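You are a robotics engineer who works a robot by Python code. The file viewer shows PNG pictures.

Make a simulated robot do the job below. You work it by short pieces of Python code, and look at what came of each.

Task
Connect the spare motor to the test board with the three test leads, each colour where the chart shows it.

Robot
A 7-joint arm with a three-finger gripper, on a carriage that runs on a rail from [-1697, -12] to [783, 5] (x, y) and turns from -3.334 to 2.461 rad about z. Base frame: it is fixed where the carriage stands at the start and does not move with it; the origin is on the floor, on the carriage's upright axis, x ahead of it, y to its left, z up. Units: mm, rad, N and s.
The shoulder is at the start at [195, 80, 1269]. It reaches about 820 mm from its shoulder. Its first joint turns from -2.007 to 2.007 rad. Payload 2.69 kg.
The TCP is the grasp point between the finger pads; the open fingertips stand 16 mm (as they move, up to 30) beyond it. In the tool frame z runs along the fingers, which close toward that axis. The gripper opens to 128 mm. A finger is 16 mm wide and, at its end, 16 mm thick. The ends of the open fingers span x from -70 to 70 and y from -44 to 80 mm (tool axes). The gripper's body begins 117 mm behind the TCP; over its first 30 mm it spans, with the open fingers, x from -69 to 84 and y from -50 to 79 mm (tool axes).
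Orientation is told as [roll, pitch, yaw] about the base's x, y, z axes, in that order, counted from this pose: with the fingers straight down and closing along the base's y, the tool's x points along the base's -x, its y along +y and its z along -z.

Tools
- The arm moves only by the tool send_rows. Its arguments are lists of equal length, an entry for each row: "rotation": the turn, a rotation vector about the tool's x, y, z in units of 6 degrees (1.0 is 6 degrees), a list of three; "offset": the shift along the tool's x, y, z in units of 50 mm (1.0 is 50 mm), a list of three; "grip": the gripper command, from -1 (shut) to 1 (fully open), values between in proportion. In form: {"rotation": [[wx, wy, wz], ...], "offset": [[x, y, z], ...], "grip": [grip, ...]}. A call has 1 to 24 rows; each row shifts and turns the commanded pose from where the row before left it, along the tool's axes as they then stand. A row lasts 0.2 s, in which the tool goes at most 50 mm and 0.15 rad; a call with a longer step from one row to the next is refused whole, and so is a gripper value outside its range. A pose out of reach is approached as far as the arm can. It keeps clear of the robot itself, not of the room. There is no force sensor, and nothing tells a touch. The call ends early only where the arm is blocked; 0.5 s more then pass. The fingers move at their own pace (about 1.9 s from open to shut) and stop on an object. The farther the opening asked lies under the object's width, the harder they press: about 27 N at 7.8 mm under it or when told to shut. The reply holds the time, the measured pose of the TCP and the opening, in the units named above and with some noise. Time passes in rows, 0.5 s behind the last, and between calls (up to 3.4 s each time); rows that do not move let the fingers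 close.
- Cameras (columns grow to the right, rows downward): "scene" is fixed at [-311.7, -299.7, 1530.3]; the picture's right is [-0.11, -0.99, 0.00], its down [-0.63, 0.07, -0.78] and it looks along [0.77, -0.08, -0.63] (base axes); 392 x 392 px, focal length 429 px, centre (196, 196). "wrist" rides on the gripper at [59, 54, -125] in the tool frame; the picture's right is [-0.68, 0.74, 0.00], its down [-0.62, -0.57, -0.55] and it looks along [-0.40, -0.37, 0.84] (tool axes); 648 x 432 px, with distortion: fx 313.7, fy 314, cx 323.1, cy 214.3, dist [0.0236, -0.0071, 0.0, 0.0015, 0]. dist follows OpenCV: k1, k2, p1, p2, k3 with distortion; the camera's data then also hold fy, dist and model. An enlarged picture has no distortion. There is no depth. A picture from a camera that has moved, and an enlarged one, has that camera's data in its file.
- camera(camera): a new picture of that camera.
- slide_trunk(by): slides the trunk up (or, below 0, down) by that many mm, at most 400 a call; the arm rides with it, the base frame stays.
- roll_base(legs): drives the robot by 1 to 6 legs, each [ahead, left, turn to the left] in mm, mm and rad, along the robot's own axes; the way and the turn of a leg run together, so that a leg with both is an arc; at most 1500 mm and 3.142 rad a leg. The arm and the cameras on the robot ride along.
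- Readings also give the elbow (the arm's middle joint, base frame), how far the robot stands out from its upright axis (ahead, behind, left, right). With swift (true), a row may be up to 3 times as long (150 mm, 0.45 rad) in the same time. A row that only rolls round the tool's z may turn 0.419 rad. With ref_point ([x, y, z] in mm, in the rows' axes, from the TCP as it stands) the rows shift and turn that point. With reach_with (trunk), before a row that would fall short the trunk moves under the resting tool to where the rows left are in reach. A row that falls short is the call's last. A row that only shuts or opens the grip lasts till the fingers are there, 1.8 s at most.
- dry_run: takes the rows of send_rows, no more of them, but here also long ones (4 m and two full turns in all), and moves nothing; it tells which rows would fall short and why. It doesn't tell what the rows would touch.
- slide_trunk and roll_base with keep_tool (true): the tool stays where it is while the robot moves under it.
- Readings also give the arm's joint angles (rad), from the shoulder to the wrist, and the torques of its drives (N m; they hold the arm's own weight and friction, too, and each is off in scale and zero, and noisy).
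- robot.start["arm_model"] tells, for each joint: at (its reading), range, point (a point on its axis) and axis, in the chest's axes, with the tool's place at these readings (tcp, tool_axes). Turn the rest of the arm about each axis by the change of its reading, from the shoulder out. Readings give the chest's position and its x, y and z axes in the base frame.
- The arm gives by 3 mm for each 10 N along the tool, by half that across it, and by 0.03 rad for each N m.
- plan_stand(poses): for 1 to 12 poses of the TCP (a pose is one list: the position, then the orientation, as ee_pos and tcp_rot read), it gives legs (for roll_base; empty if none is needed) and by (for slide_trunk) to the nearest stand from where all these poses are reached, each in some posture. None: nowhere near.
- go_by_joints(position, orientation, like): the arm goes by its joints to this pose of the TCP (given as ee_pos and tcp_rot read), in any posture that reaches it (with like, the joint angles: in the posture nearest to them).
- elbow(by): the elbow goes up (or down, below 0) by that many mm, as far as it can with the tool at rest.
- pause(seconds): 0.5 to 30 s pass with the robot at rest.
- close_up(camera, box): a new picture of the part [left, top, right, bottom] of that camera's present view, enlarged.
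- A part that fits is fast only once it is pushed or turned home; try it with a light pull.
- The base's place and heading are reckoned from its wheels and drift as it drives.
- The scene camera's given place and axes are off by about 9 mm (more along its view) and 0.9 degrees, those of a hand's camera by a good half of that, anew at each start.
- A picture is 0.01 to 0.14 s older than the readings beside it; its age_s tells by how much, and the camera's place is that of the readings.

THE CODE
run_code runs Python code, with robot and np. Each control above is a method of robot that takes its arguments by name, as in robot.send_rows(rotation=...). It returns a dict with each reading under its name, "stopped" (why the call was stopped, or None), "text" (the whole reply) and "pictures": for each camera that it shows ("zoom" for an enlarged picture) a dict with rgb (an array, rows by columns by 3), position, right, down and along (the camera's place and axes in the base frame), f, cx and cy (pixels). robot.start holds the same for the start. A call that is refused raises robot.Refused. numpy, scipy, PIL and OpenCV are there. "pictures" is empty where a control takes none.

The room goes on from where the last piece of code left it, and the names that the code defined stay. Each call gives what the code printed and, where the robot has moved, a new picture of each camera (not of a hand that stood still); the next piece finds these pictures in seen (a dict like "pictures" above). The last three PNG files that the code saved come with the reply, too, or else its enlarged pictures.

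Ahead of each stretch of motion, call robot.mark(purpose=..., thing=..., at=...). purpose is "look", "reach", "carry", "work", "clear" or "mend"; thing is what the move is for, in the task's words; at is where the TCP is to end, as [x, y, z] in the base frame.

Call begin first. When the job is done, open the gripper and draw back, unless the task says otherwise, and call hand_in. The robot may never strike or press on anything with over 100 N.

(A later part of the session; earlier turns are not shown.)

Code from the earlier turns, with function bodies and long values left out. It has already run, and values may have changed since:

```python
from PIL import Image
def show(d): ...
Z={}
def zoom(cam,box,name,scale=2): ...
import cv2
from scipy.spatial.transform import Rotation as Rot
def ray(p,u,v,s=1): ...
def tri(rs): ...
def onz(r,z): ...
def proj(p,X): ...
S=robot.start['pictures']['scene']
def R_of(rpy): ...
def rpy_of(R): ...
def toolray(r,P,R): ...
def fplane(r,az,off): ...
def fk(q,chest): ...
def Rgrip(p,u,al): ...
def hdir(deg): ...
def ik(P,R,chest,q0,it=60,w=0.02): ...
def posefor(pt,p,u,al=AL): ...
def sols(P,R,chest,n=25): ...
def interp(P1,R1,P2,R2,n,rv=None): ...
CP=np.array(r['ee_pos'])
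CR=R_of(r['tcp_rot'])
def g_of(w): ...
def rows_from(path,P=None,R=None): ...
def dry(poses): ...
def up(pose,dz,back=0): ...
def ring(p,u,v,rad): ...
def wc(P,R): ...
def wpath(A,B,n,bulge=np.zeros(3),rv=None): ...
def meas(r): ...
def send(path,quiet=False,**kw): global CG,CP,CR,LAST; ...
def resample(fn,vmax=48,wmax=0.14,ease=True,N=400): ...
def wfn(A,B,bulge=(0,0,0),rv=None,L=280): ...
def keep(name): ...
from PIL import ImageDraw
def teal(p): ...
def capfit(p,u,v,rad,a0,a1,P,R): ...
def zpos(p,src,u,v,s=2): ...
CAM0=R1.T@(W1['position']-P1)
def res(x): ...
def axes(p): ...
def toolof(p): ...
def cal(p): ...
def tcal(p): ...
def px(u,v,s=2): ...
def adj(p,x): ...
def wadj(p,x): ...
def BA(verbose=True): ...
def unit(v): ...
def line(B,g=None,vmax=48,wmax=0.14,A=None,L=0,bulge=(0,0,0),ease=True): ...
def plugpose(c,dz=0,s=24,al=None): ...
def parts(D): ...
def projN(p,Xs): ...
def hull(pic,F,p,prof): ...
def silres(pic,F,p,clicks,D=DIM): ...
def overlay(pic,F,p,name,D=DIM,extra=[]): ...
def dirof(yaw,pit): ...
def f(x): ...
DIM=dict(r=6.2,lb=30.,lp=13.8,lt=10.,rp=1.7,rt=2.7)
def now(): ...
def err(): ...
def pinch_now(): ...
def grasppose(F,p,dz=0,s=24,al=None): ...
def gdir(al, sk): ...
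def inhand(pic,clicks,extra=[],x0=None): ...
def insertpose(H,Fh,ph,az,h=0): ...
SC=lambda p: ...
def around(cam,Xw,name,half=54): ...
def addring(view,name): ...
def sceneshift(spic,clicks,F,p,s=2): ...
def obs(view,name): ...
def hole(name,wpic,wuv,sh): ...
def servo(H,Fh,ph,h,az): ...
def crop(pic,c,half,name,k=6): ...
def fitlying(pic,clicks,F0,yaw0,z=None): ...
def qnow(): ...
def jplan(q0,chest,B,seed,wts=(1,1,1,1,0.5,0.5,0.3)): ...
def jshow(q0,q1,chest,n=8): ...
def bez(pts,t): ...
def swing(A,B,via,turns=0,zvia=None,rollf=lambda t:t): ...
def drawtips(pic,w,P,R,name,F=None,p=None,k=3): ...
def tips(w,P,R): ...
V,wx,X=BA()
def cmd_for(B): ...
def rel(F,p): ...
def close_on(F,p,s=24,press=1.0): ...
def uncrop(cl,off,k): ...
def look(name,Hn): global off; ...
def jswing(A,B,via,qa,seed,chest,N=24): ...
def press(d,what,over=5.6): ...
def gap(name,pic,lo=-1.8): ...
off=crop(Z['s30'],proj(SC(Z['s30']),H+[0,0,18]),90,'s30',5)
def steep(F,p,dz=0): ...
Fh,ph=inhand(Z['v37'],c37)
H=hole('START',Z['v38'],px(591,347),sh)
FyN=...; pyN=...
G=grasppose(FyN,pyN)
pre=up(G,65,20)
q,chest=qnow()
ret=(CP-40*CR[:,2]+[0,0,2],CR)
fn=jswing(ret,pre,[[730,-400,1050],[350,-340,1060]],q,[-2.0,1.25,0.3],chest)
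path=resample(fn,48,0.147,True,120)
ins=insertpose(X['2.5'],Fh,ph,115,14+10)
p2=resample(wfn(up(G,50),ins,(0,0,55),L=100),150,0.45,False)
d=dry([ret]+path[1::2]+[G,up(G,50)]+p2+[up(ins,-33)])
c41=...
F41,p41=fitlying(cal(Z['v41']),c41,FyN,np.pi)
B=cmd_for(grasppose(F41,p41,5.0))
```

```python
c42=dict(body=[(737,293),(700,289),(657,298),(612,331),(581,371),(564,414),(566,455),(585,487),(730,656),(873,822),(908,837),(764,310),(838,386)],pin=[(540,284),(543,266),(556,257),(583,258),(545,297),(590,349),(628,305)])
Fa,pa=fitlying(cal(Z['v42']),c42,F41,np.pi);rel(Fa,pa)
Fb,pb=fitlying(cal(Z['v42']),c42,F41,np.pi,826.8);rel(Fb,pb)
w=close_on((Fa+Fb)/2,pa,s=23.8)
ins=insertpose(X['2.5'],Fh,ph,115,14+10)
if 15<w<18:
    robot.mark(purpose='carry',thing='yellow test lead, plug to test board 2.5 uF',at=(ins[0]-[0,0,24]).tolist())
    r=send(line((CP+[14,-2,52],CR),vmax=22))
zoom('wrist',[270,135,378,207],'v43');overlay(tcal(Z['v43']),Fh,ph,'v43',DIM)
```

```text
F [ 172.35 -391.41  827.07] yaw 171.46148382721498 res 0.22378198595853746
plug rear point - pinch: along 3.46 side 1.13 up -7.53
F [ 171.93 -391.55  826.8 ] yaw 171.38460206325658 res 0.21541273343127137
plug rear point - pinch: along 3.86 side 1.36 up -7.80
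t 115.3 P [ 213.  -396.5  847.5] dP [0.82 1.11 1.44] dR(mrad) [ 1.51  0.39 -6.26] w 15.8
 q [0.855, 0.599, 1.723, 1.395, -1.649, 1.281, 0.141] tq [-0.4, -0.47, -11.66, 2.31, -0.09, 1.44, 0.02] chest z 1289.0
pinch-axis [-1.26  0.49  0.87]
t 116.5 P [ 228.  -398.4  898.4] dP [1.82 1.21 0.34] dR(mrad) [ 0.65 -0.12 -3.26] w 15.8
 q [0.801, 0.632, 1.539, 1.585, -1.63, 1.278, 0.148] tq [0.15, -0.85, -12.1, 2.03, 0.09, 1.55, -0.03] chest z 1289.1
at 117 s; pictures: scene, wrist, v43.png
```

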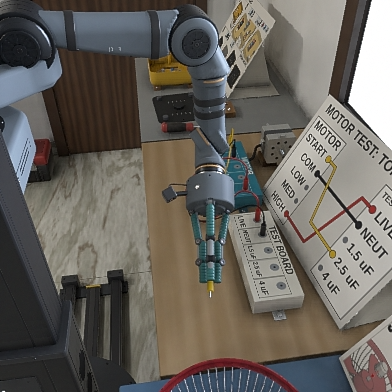

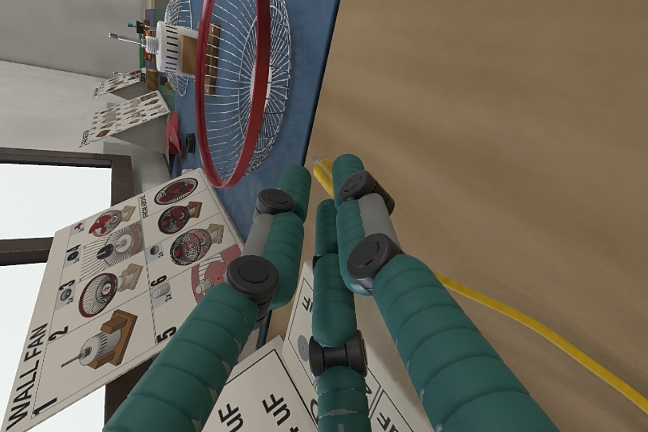

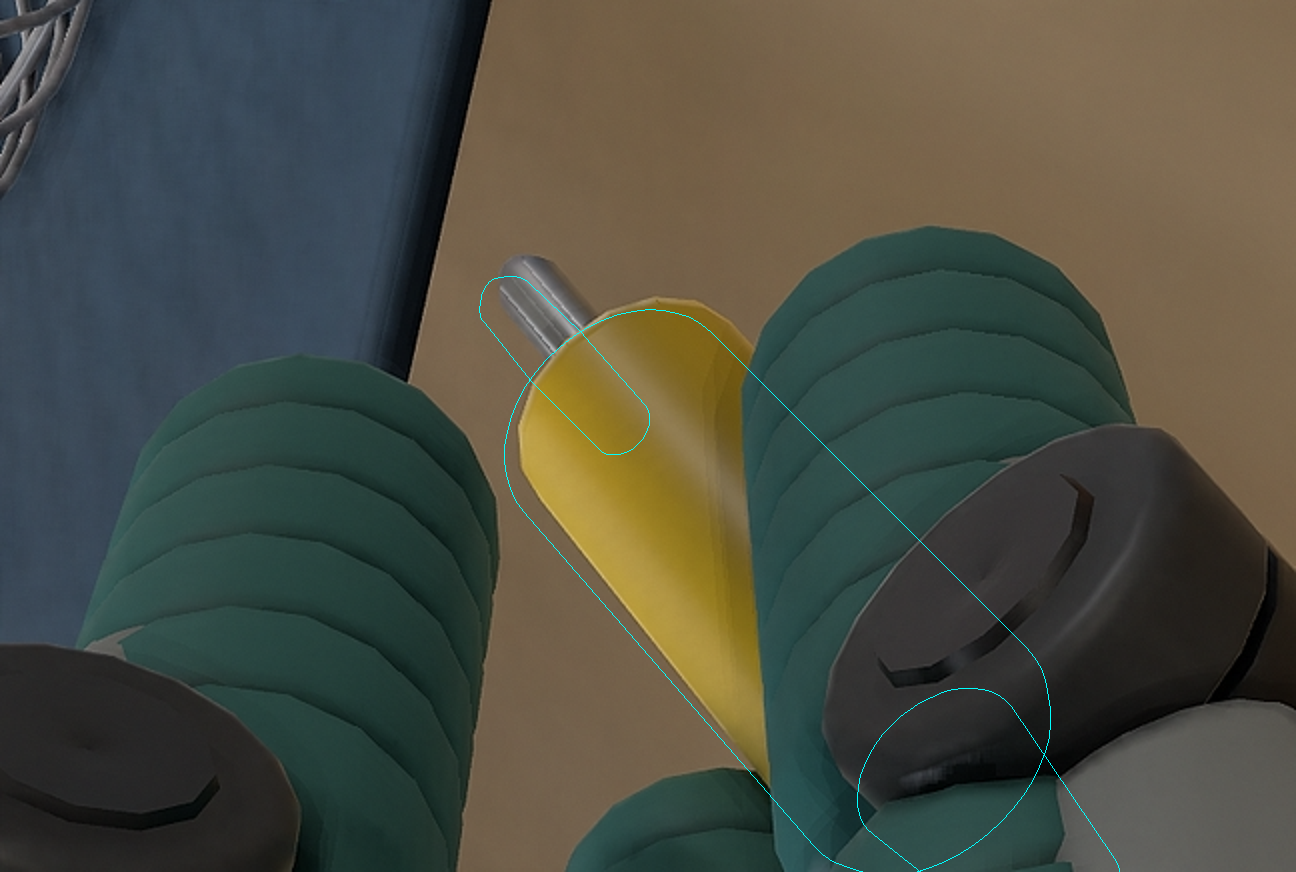

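```python
c43=dict(body=[(656,297),(697,301),(733,321),(607,311),(565,342),(534,382),(518,426),(521,467),(540,501),(650,644),(757,775),(750,343)],pin=[(499,281),(504,264),(519,255),(545,258),(502,298),(543,348),(590,308)])
Fh,ph=inhand(Z['v43'],c43)
ins=insertpose(X['2.5']+[0,-1,0],Fh,ph,115,14+10)
path=line(ins,L=100,bulge=(8,0,50))
print(len(path),np.array([np.r_[p+R@(Fh+14*ph),np.linalg.norm(p+R@(Fh-40*ph)-[695,-531,902])] for p,R,g in path])[::2])
d=dry([(p,R) for p,R,g in path]+[up(ins,-33)])
if 'every row' in d['text']:
    r=send(path);print('err',err());look('44',X['2.5']+[0,0,4])
```

```text
a,u,s [-0.06 -1.96 23.12] lean,skew [27.4  -0.75] sd [0.18 0.23 0.36] [0.22 0.19] max res 2.1729433344357383
14 [[ 171.82 -391.81  878.8   488.06]
 [ 181.28 -399.93  884.34  478.54]
 [ 194.38 -414.73  885.44  467.97]
 [ 209.17 -435.8   883.9   458.  ]
 [ 223.5  -462.3   880.99  450.6 ]
 [ 235.1  -492.96  877.42  447.76]
 [ 241.83 -526.22  873.23  451.16]]
every row is in reach
t 119.9 P [ 233.6 -514.   929.7] dP [0.26 1.86 0.8 ] dR(mrad) [ 1.83 -1.44 -1.28] w 15.8
 q [1.295, 0.904, 1.018, 2.086, -0.991, -0.532, 0.705] tq [-0.46, -0.22, -11.93, 1.4, 0.06, -0.48, 0.0] chest z 1289.1
err (array([-0.32,  1.11,  2.29]), array([ 0.,  0., -0.]))
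at 120 s; pictures: scene, wrist, v44.png, s44.png
```

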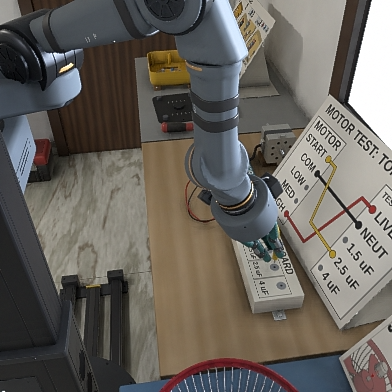

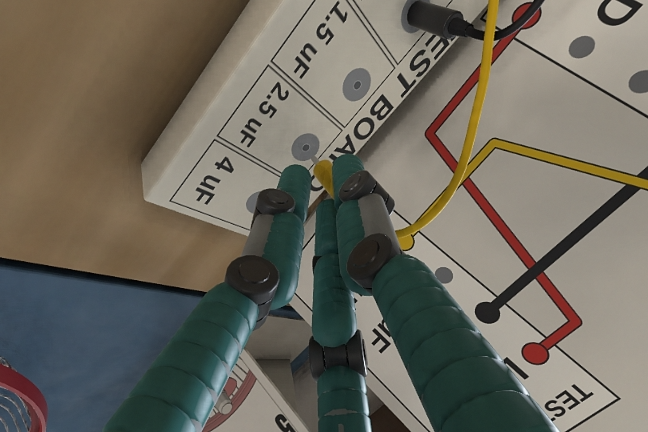

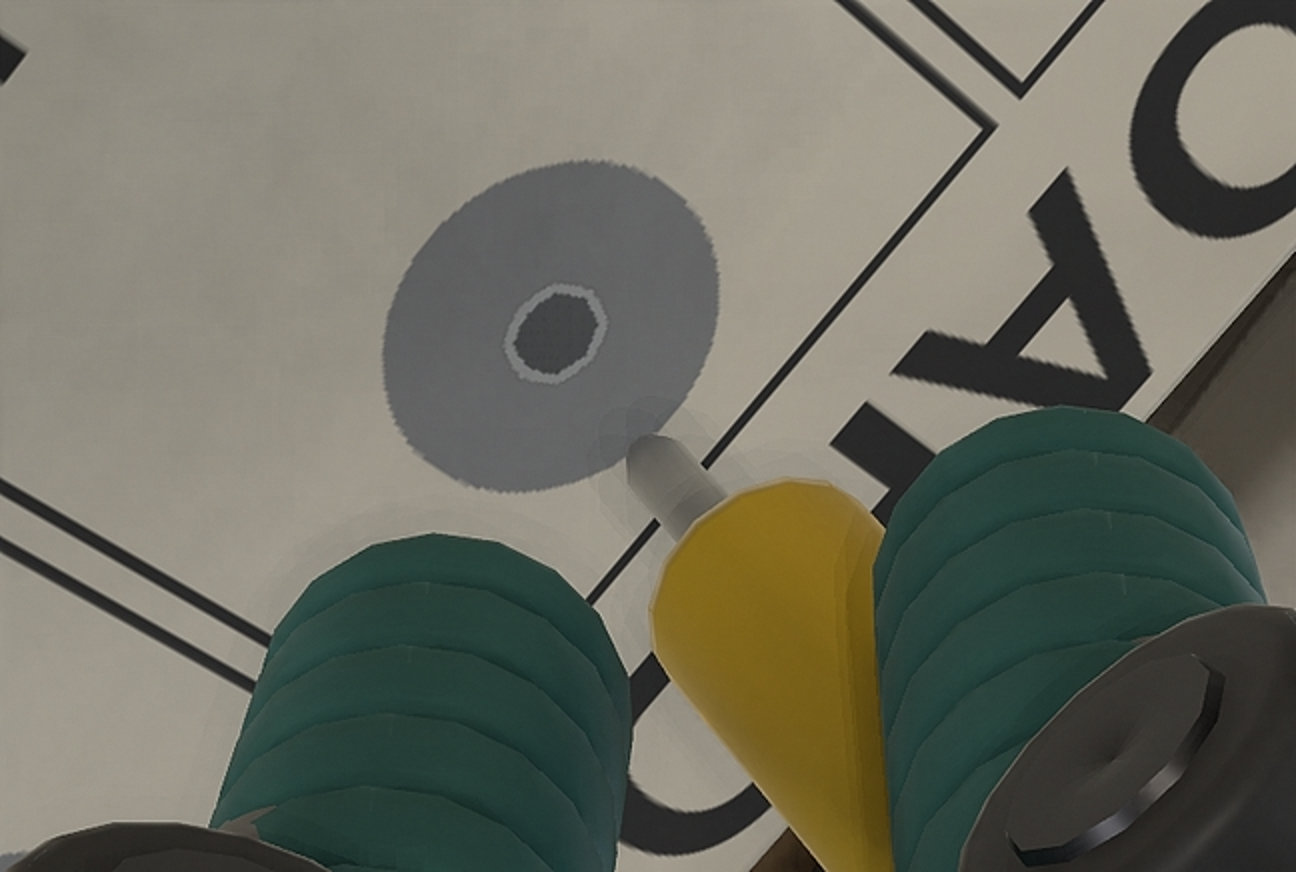

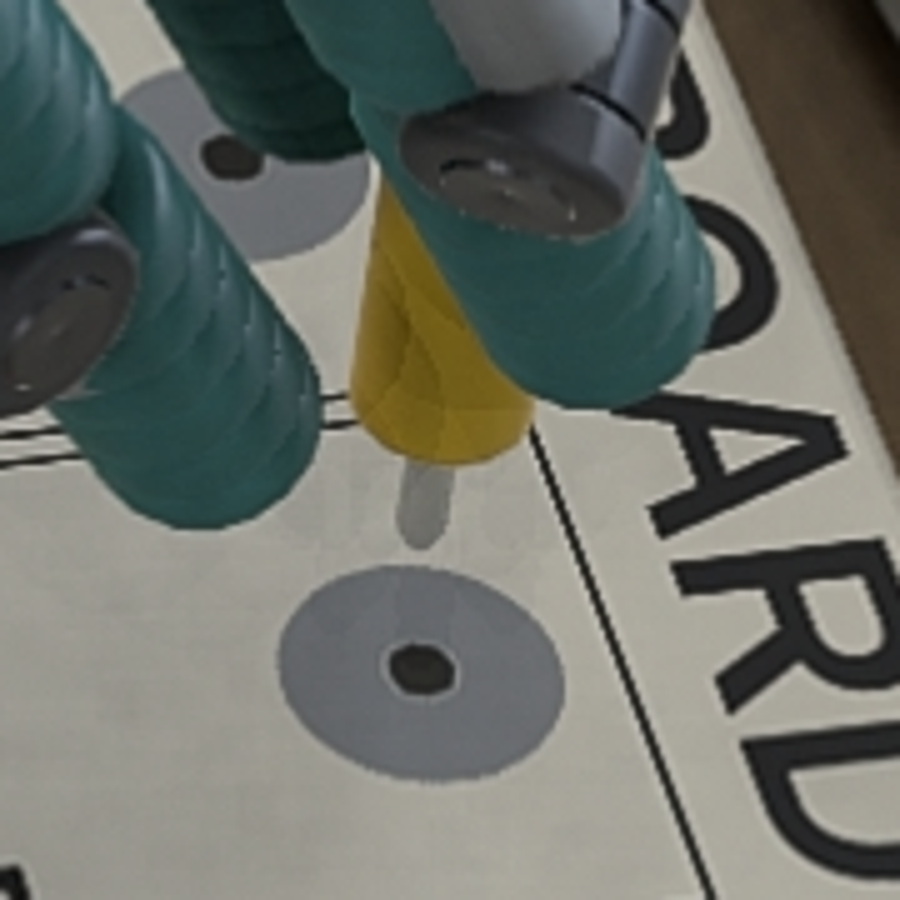

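```python
c44=dict(body=[(790,478),(830,482),(866,502),(741,492),(698,522),(666,562),(649,607),(652,648),(672,683),(750,781),(822,866),(880,523)],pin=[(626,461),(632,444),(648,434),(672,438),(630,479),(670,528),(718,489)])
Fh,ph=inhand(Z['v44'],c44)
P,R=now()
sh=sceneshift(Z['s44'],uncrop(dict(body=[(351,392),(363,295),(379,195),(533,412),(445,466),(380,442),(500,453)],pin=[(397,515),(448,515),(420,551)]),off,5),P+R@Fh,R@ph)
H=hole('2.5',Z['v44'],px(555,334),sh);print('tip-H',P+R@(Fh+13.8*ph)-H,R@ph)
B=servo(H,Fh,ph,13.8+3.5,115);print(B[0]-CP)
r=send(line(B,vmax=6))
P,R=now();print('tip-H',P+R@(Fh+13.8*ph)-H,R@ph)
look('45',H);overlay(tcal(Z['v45']),Fh,ph,'v45',DIM,[Fh+(13.8+k)*ph for k in (0,3,6)])
```

```text
a,u,s [-0.06 -2.18 22.89] lean,skew [28.36 -0.77] sd [0.18 0.24 0.35] [0.23 0.2 ] max res 2.0424893416123693
scene shift [-1.08 -1.21] res 0.2426886251620431
hole [ 241.85 -534.61  860.57] [0.03, 0.03]
tip-H [-0.1   1.76 14.05] [-0.01  0.02 -1.  ]
[ -0.48  -0.81 -10.97]
t 120.9 P [ 233.  -515.8  918.8] dP [0.14 0.87 0.87] dR(mrad) [-1.7   0.24 -5.35] w 15.8
 q [1.283, 0.935, 1.065, 2.061, -0.963, -0.571, 0.672] tq [-0.15, -0.06, -12.35, 1.38, 0.12, -0.68, 0.02] chest z 1289.1
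tip-H [2.3  0.2  4.19] [ 0. -0. -1.]
at 121 s; pictures: scene, wrist, s45.png, v45.png
```

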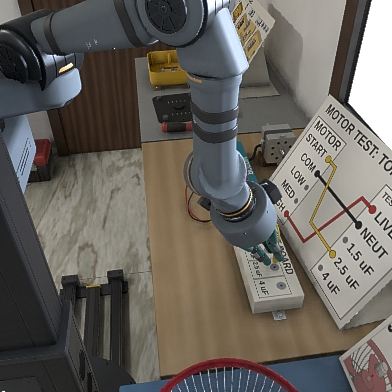

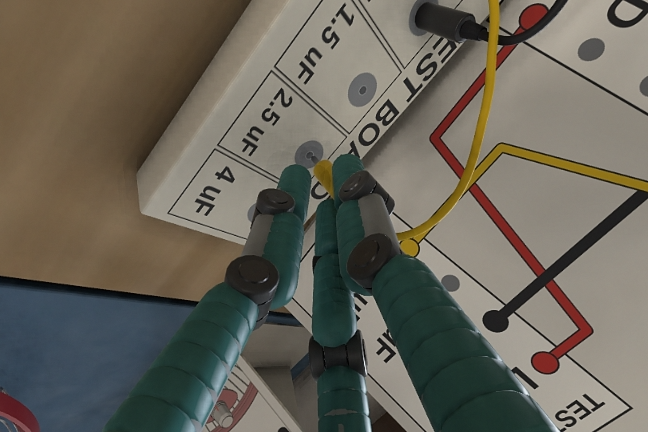

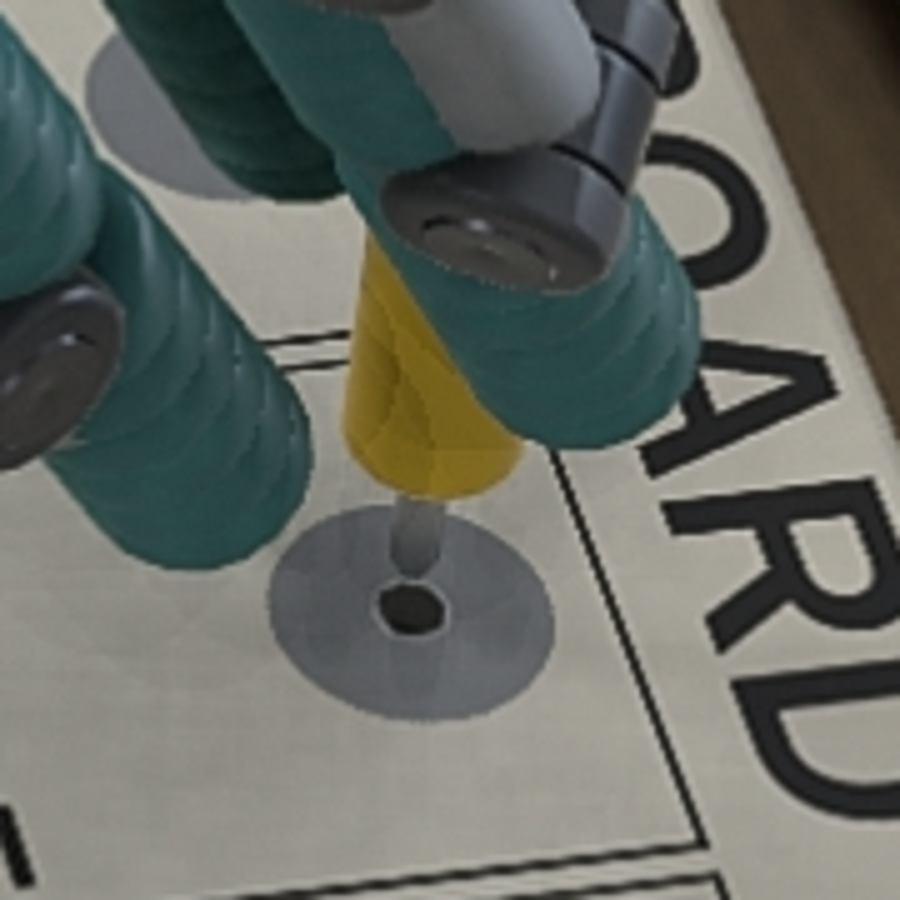

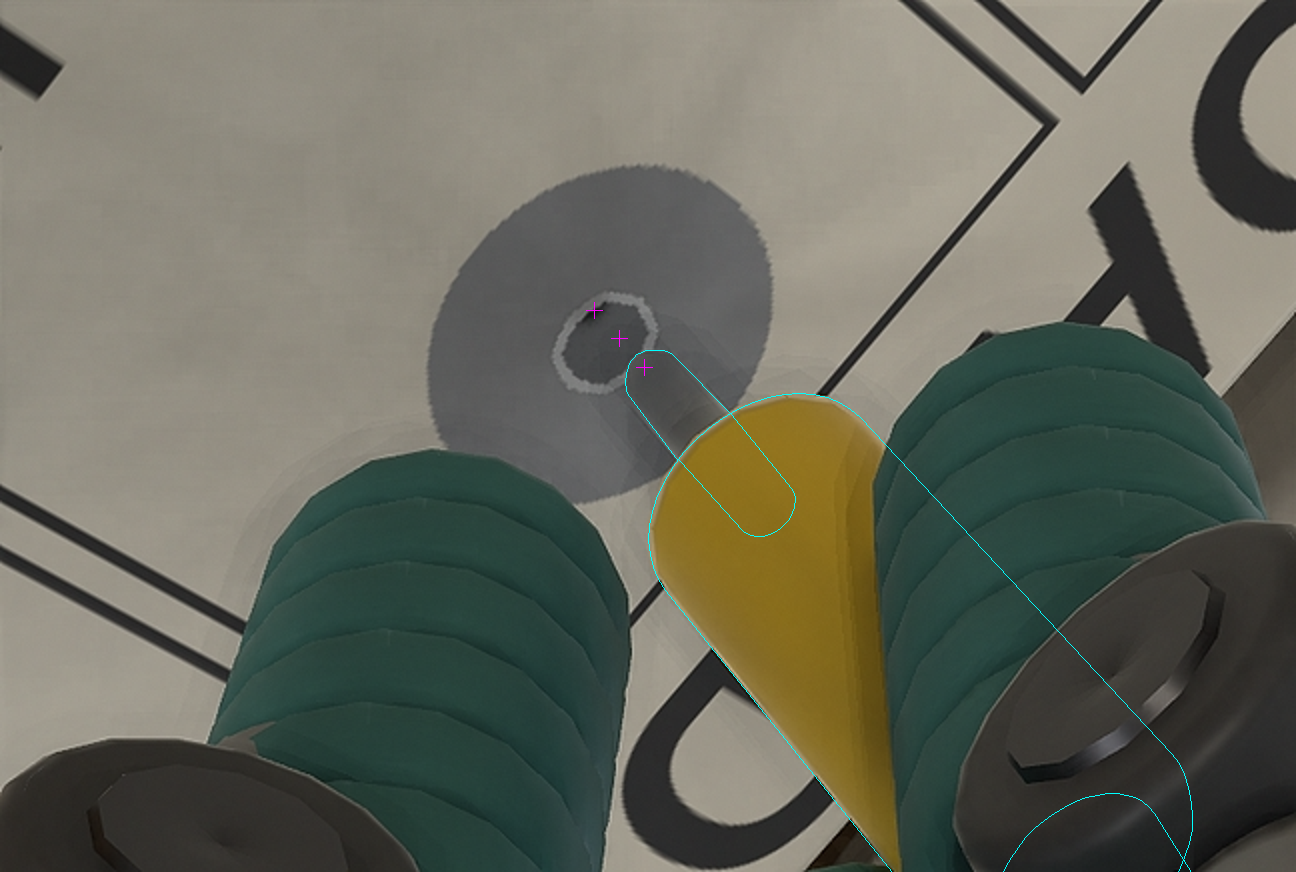

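```python
P,R=now()
sh=sceneshift(Z['s45'],uncrop(dict(body=[(344,425),(354,330),(367,235),(523,448),(437,500),(372,475),(492,487)],pin=[(390,545),(442,545),(414,580)]),off,5),P+R@Fh,R@ph)
H=hole('2.5',Z['v45'],px(605,342),sh);d=P+R@(Fh+13.8*ph)-H;print('tip-H',d,R@ph)
assert np.abs(d[:2]).max()<2 and 1.5<d[2]<6
press(d*[1.2,1.2,1],'yellow test lead, press into test board 2.5 uF',over=7.3)
look('46',H);overlay(tcal(Z['v46']),Fh,ph,'v46',DIM);print('gap',gap('2.5',Z['s46']))
```

```text
scene shift [-0.39 -0.  ] res 0.23991050358771346
hole [ 243.44 -534.55  860.83] [0.03, 0.03]
tip-H [0.71 0.14 3.93] [ 0. -0. -1.]
t 122.6 P [ 232.9 -515.   901.5] dP [0.89 1.83 8.6 ] dR(mrad) [-14.73  -8.32   7.34] w 15.8
 q [1.283, 0.949, 1.14, 2.011, -0.944, -0.602, 0.639] tq [0.96, 0.42, -6.52, 1.61, 0.74, 1.54, 0.0] chest z 1290.3
face-H [-1.84 -0.6   0.66] [ 0.01 -0.02 -1.  ] err (array([-0.4 ,  1.79, 10.43]), array([-0.02, -0.01,  0.01]))
gap (0.41, 0.11)
at 123 s; pictures: scene, wrist, s46.png, v46.png
```

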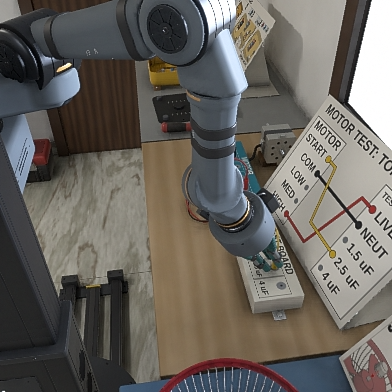

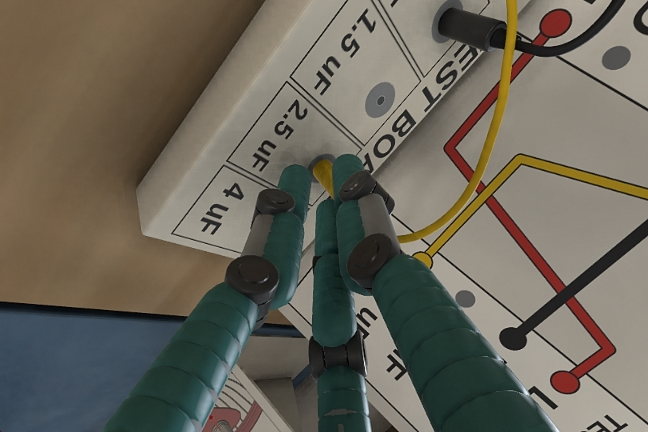

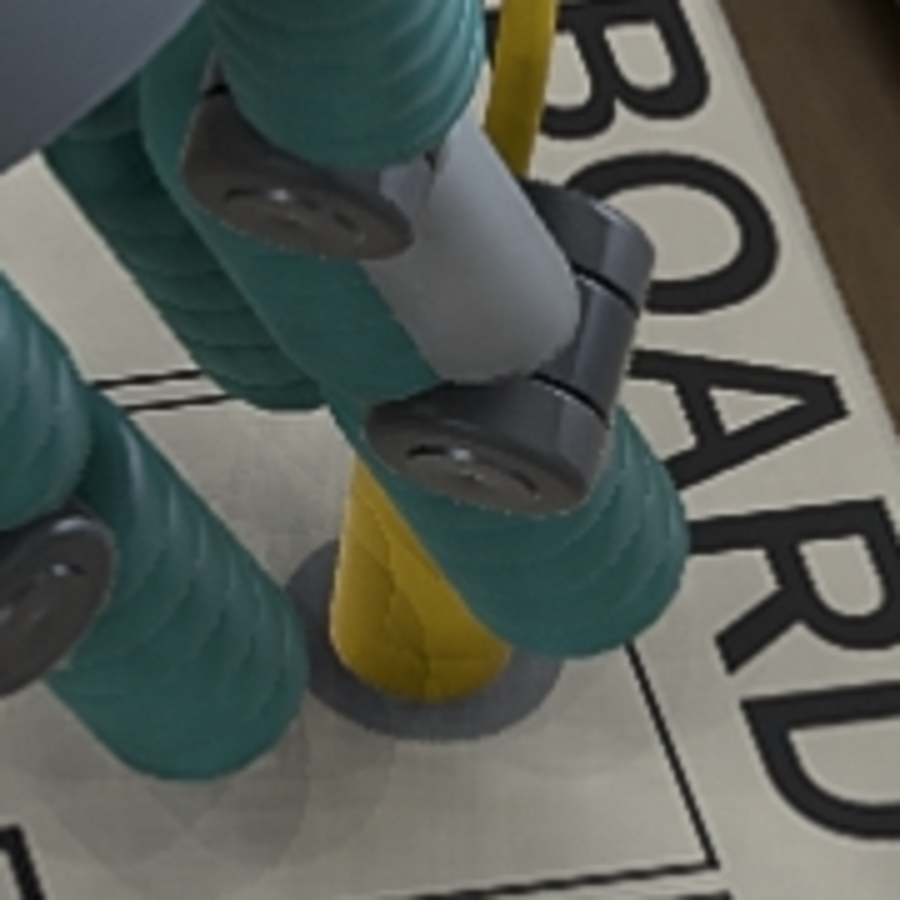

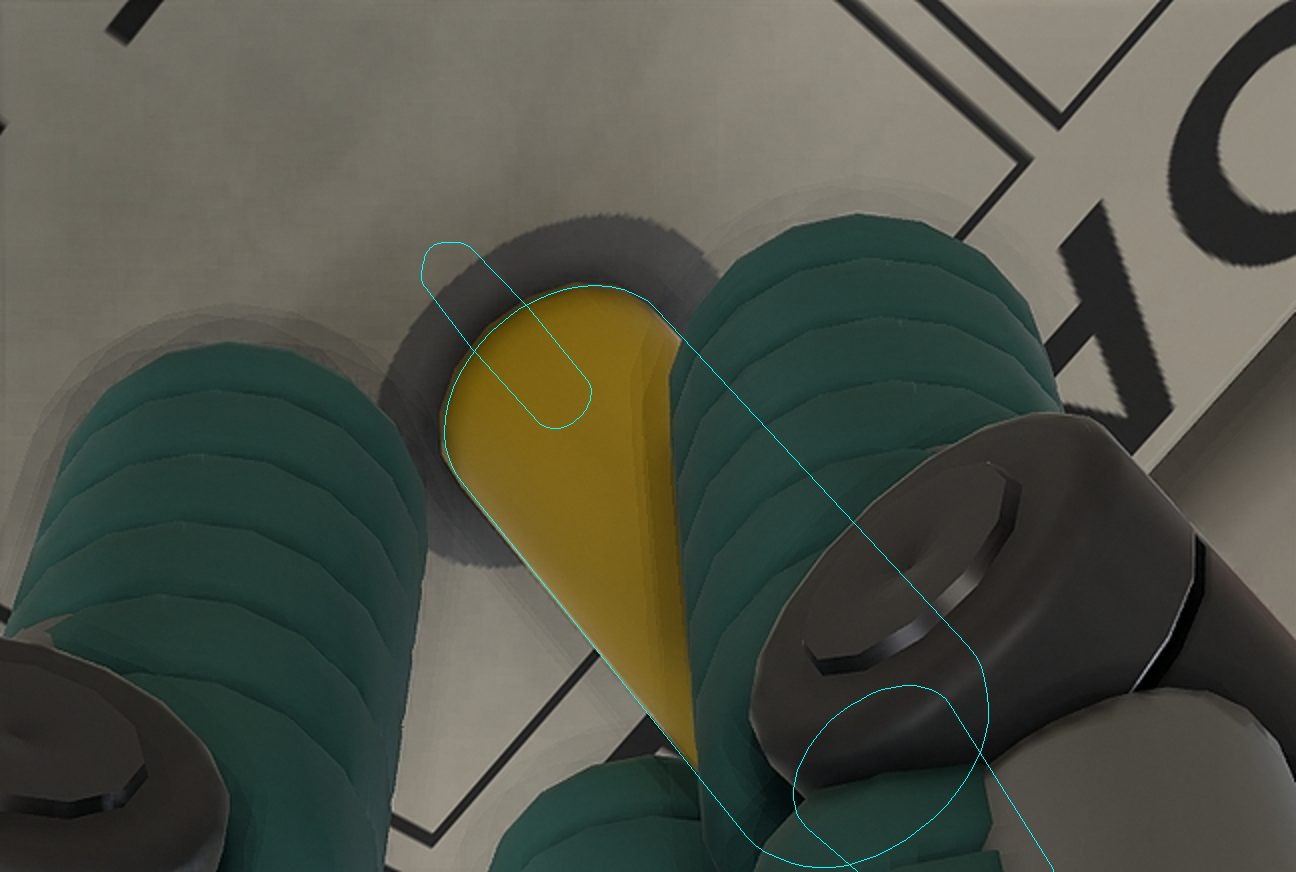

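```python
robot.mark(purpose='work',thing='yellow test lead, light pull at test board 2.5 uF',at=(CP+[0,0,9.7]).tolist())
r=send(line((CP+[0,0,9.7],CR),vmax=5))
around('scene',H+[0,0,20],'s47');g=gap('2.5',Z['s47']);print('gap',g)
assert g[0]<0.9
ret=(CP-40*CR[:,2]+[0,0,2],CR)
end=(np.array([430,-330,1060.]),Rot.from_rotvec([np.radians(12),0,0]).as_matrix()@CR)
def f(t): return bez([ret[0],ret[0]+[-5,70,110],end[0]],t),wfn(ret,end)(t)[1]
path=resample(f,48,0.14)
d=dry([ret]+path);assert 'every row' in d['text']
robot.mark(purpose='clear',thing='yellow test lead, test board 2.5 uF',at=end[0].tolist())
n=len(path)
r=send([(CP,CR,g_of(24)),(CP-12*CR[:,2],CR,g_of(24)),(ret[0],ret[1],g_of(24))]+[(p,R,g_of(24) if i<2 else 1.0) for i,(p,R) in enumerate(path)])
zoom('scene',[165,115,315,300],'fin_all');zoom('scene',[205,120,275,200],'fin_m');zoom('scene',[230,195,305,285],'fin_b');
```

```text
t 123.3 P [ 232.8 -515.4  902.4] dP [ 0.79  1.43 -0.2 ] dR(mrad) [ 2.28 -0.22 -2.35] w 15.8
 q [1.278, 0.942, 1.124, 2.019, -0.942, -0.578, 0.646] tq [0.19, -0.58, -13.98, 1.56, -0.14, -0.99, 0.07] chest z 1289.0
gap (0.45, 0.1)
every row is in reach
t 126.4 P [ 431.2 -328.8 1059.4] dP [ 1.2  1.2 -0.6] dR(mrad) [-5.21 -2.35 -4.47] w 127.7
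 q [0.417, 1.567, 0.358, 2.576, -1.688, -0.342, 1.559] tq [0.35, -0.46, -7.38, 0.75, 0.22, -0.26, 0.0] chest z 1287.6
at 126 s; pictures: scene, wrist, fin_all.png, fin_m.png, fin_b.png
```

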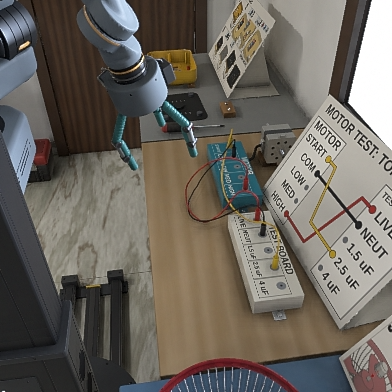

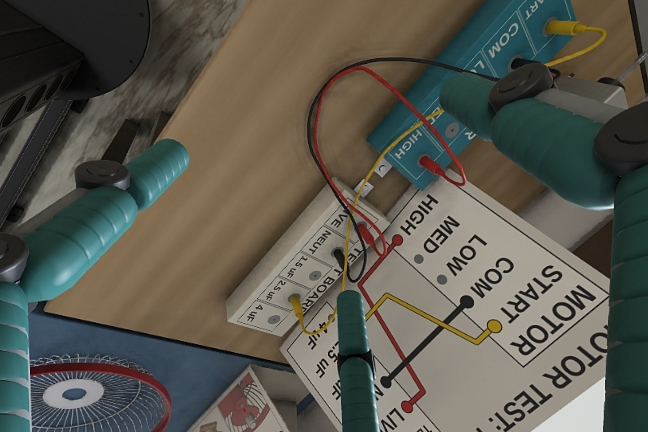

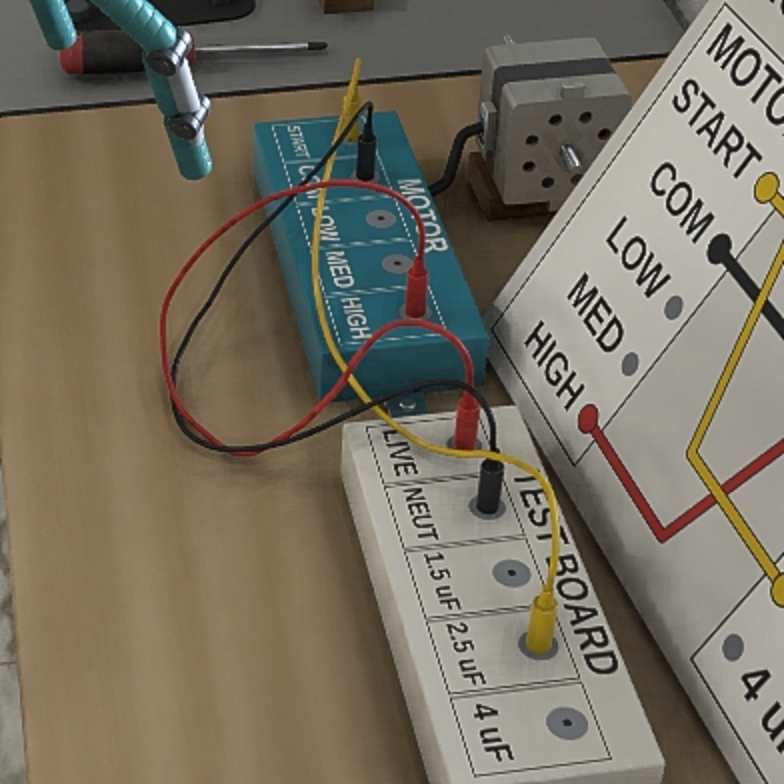

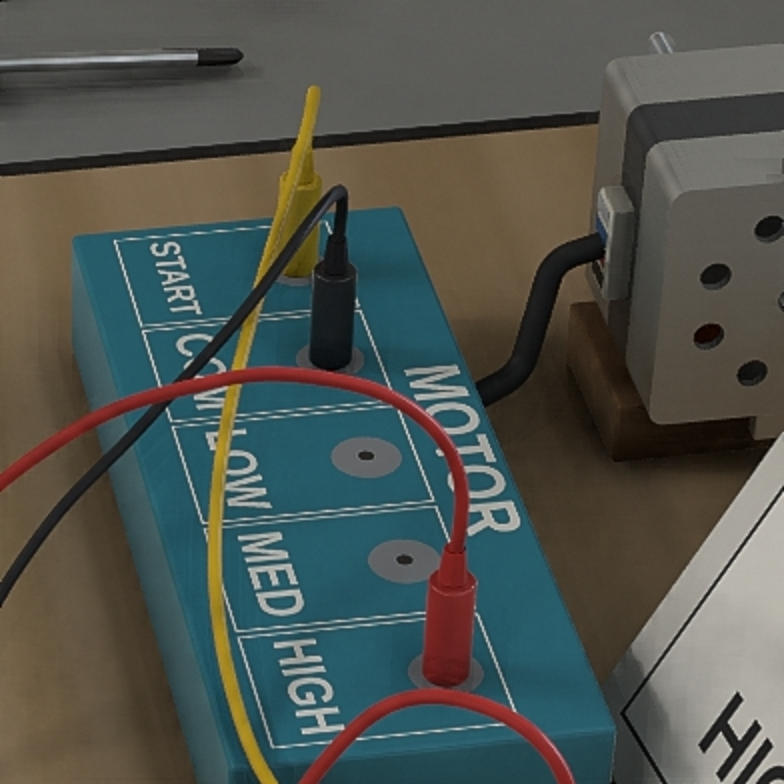

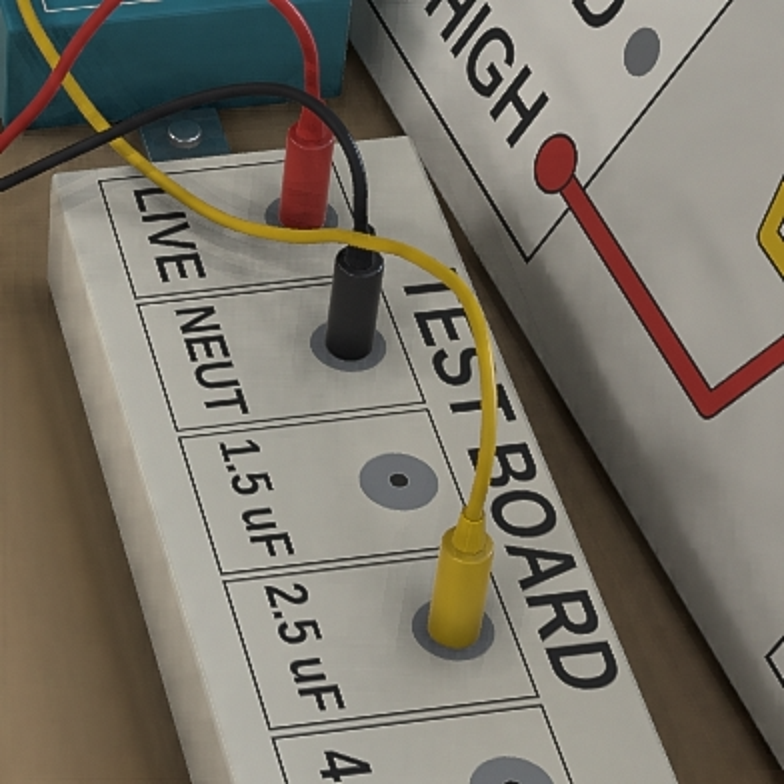

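```python
tiles=[]
for n in ['START','COM','HIGH','LIVE','NEUT','2.5']:
    u=proj(SC(S),X[n]);p=robot.close_up(camera='scene',box=[int(u[0])-32,int(u[1])-32,int(u[0])+33,int(u[1])+33])['pictures']['zoom']
    o=obs('scene',n);q=SC(p);Hc=onz(ray(SC(o[1]),*o[3]),862.0);c=proj(q,Hc)
    x0,y0=int(c[0])-36,int(c[1])-42;k=6
    im=Image.fromarray(np.clip(p['rgb'][y0:y0+72,x0:x0+72]*1.4,0,255).astype(np.uint8)).resize((72*k,72*k),Image.BICUBIC);dr=ImageDraw.Draw(im)
    for a in range(80,250,15):
        w=(proj(q,Hc+6.2*hdir(a))-[x0,y0]+0.5)*k;dr.ellipse([w[0]-1.5,w[1]-1.5,w[0]+1.5,w[1]+1.5],fill=(0,255,0))
    dr.text((5,5),n,fill=(255,255,255));tiles.append(np.array(im));print(n,gap(n,p))
Image.fromarray(np.vstack([np.hstack(tiles[:3]),np.hstack(tiles[3:])])).save('seats.png')
now_s=robot.camera(camera='scene')['pictures']['scene']['rgb']
df=np.abs(cv2.GaussianBlur(now_s.astype(np.float32),(0,0),1)-cv2.GaussianBlur(S['rgb'].astype(np.float32),(0,0),1)).max(2)
Image.fromarray(np.clip(df*4,0,255).astype(np.uint8)).resize((784,784)).save('diff.png')
zoom('wrist',[515,0,623,72],'fin_w');
```

```text
START (0.36, 0.61)
COM (0.14, 0.13)
HIGH (-0.08, 0.27)
LIVE (1.6, 0.38)
NEUT (0.5, 0.07)
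2.5 (0.58, 0.07)
at 126 s; pictures: seats.png, diff.png, fin_w.png
```

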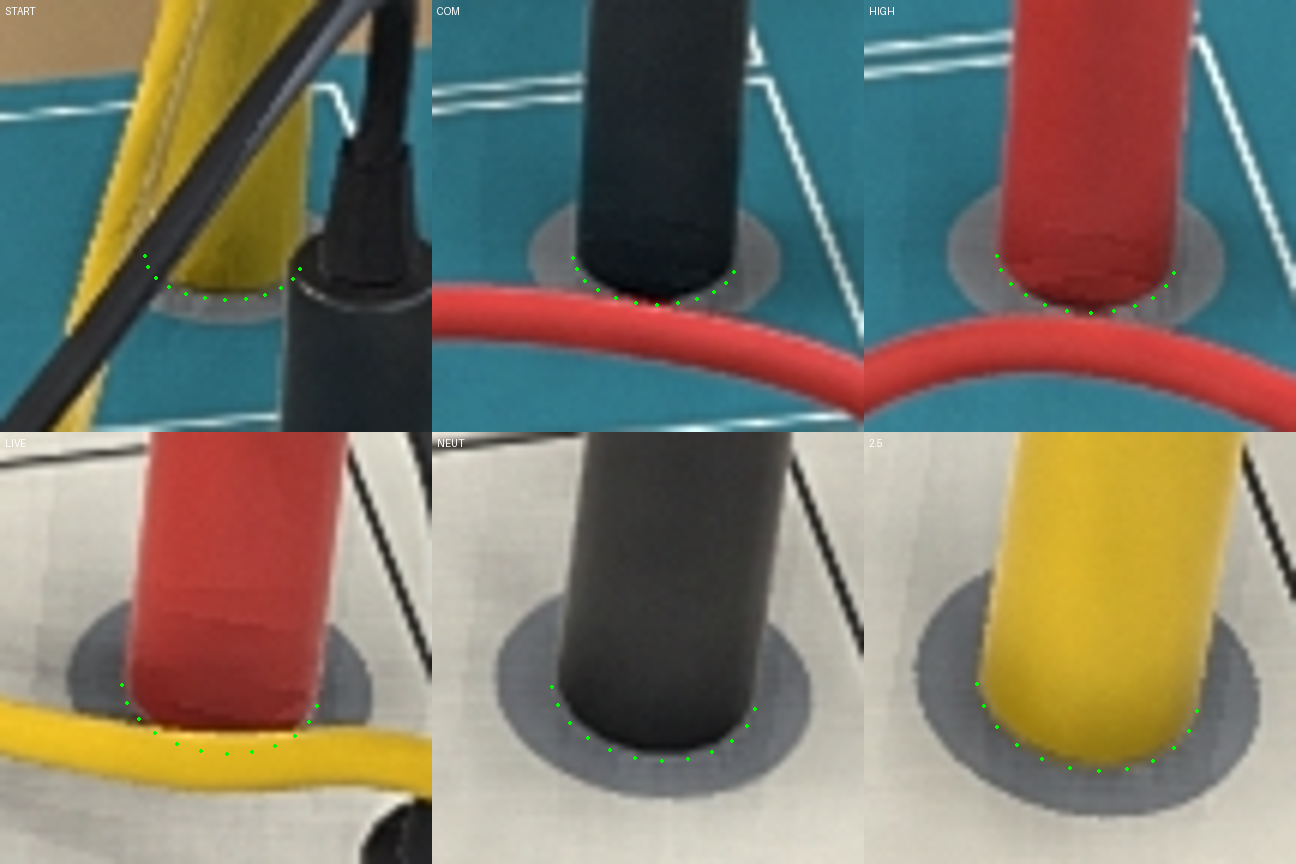

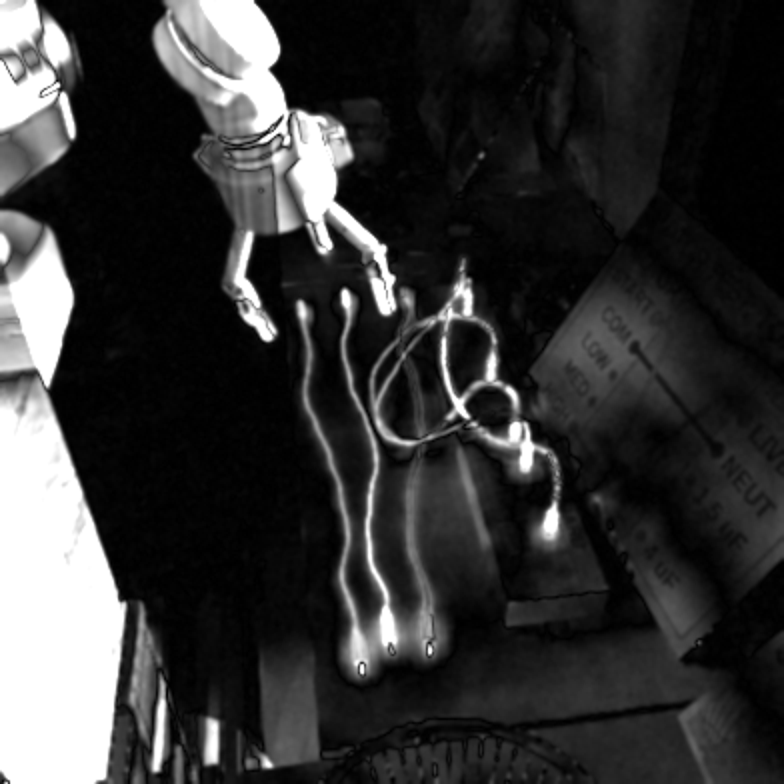

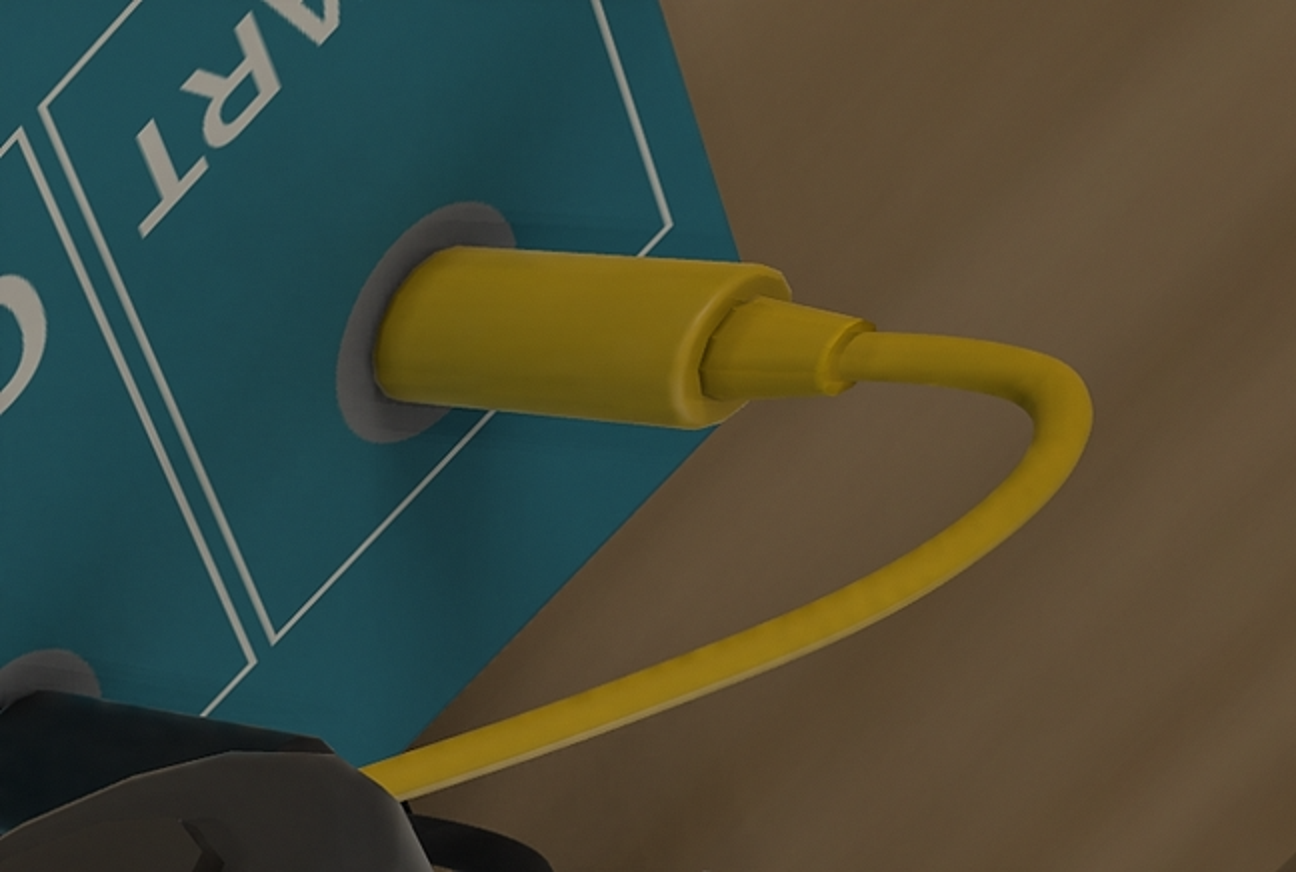

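```python
around('wrist',X['LIVE']+[0,0,15],'fin_l',54);zoom('wrist',[270,170,648,432],'fin_chart');
```

```text
at 126 s; pictures: fin_l.png, fin_chart.png
```

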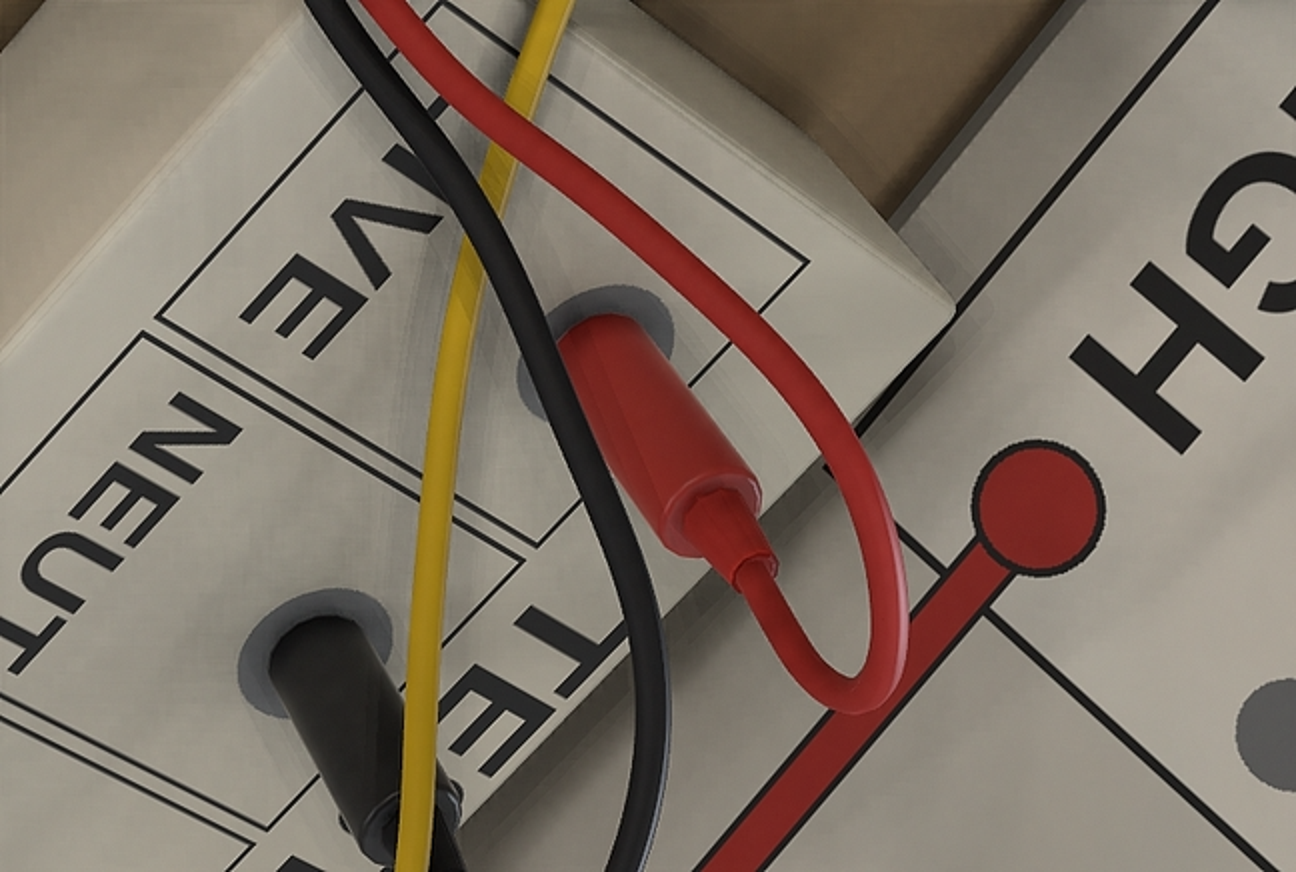

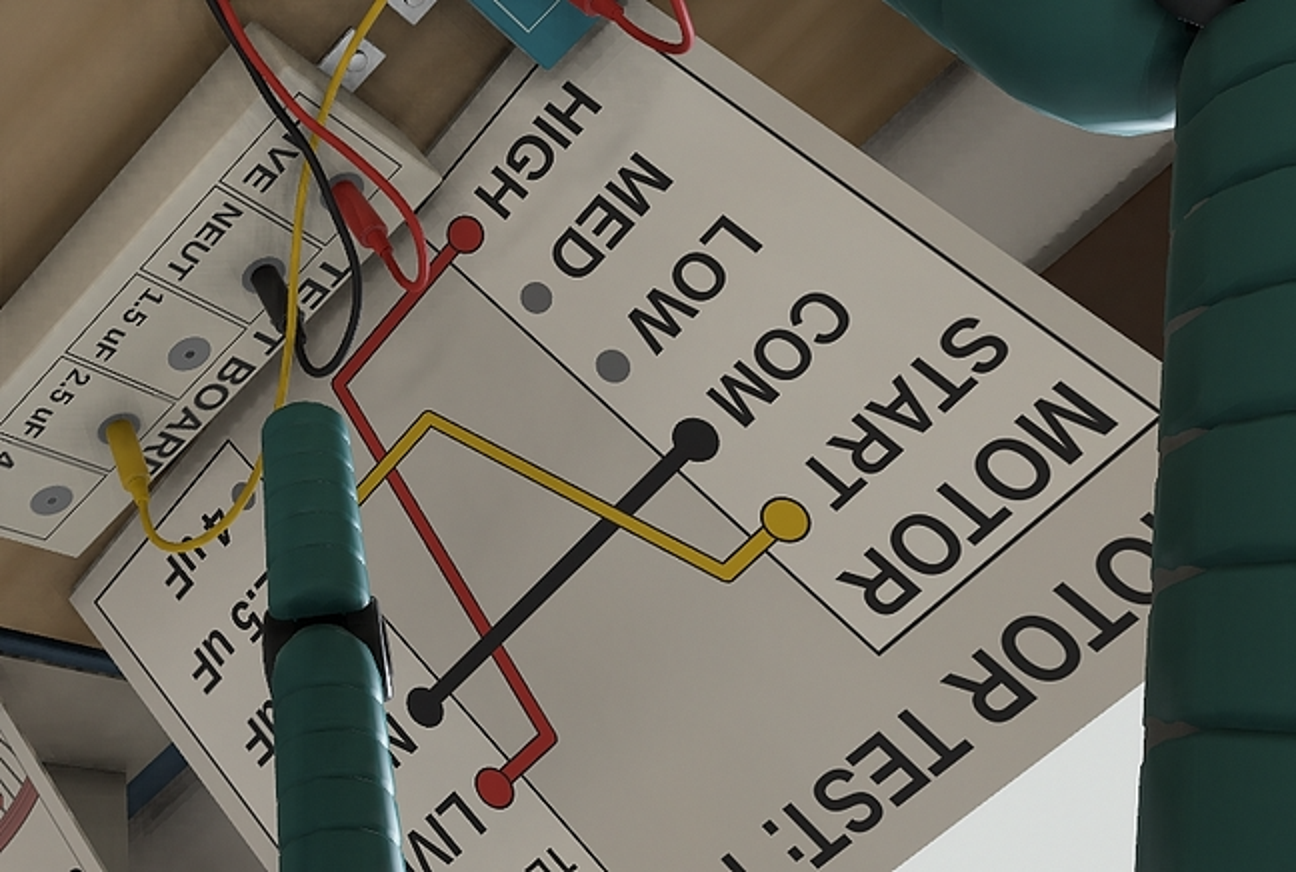

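Request:
hand_in()

```text
Handed in.
```

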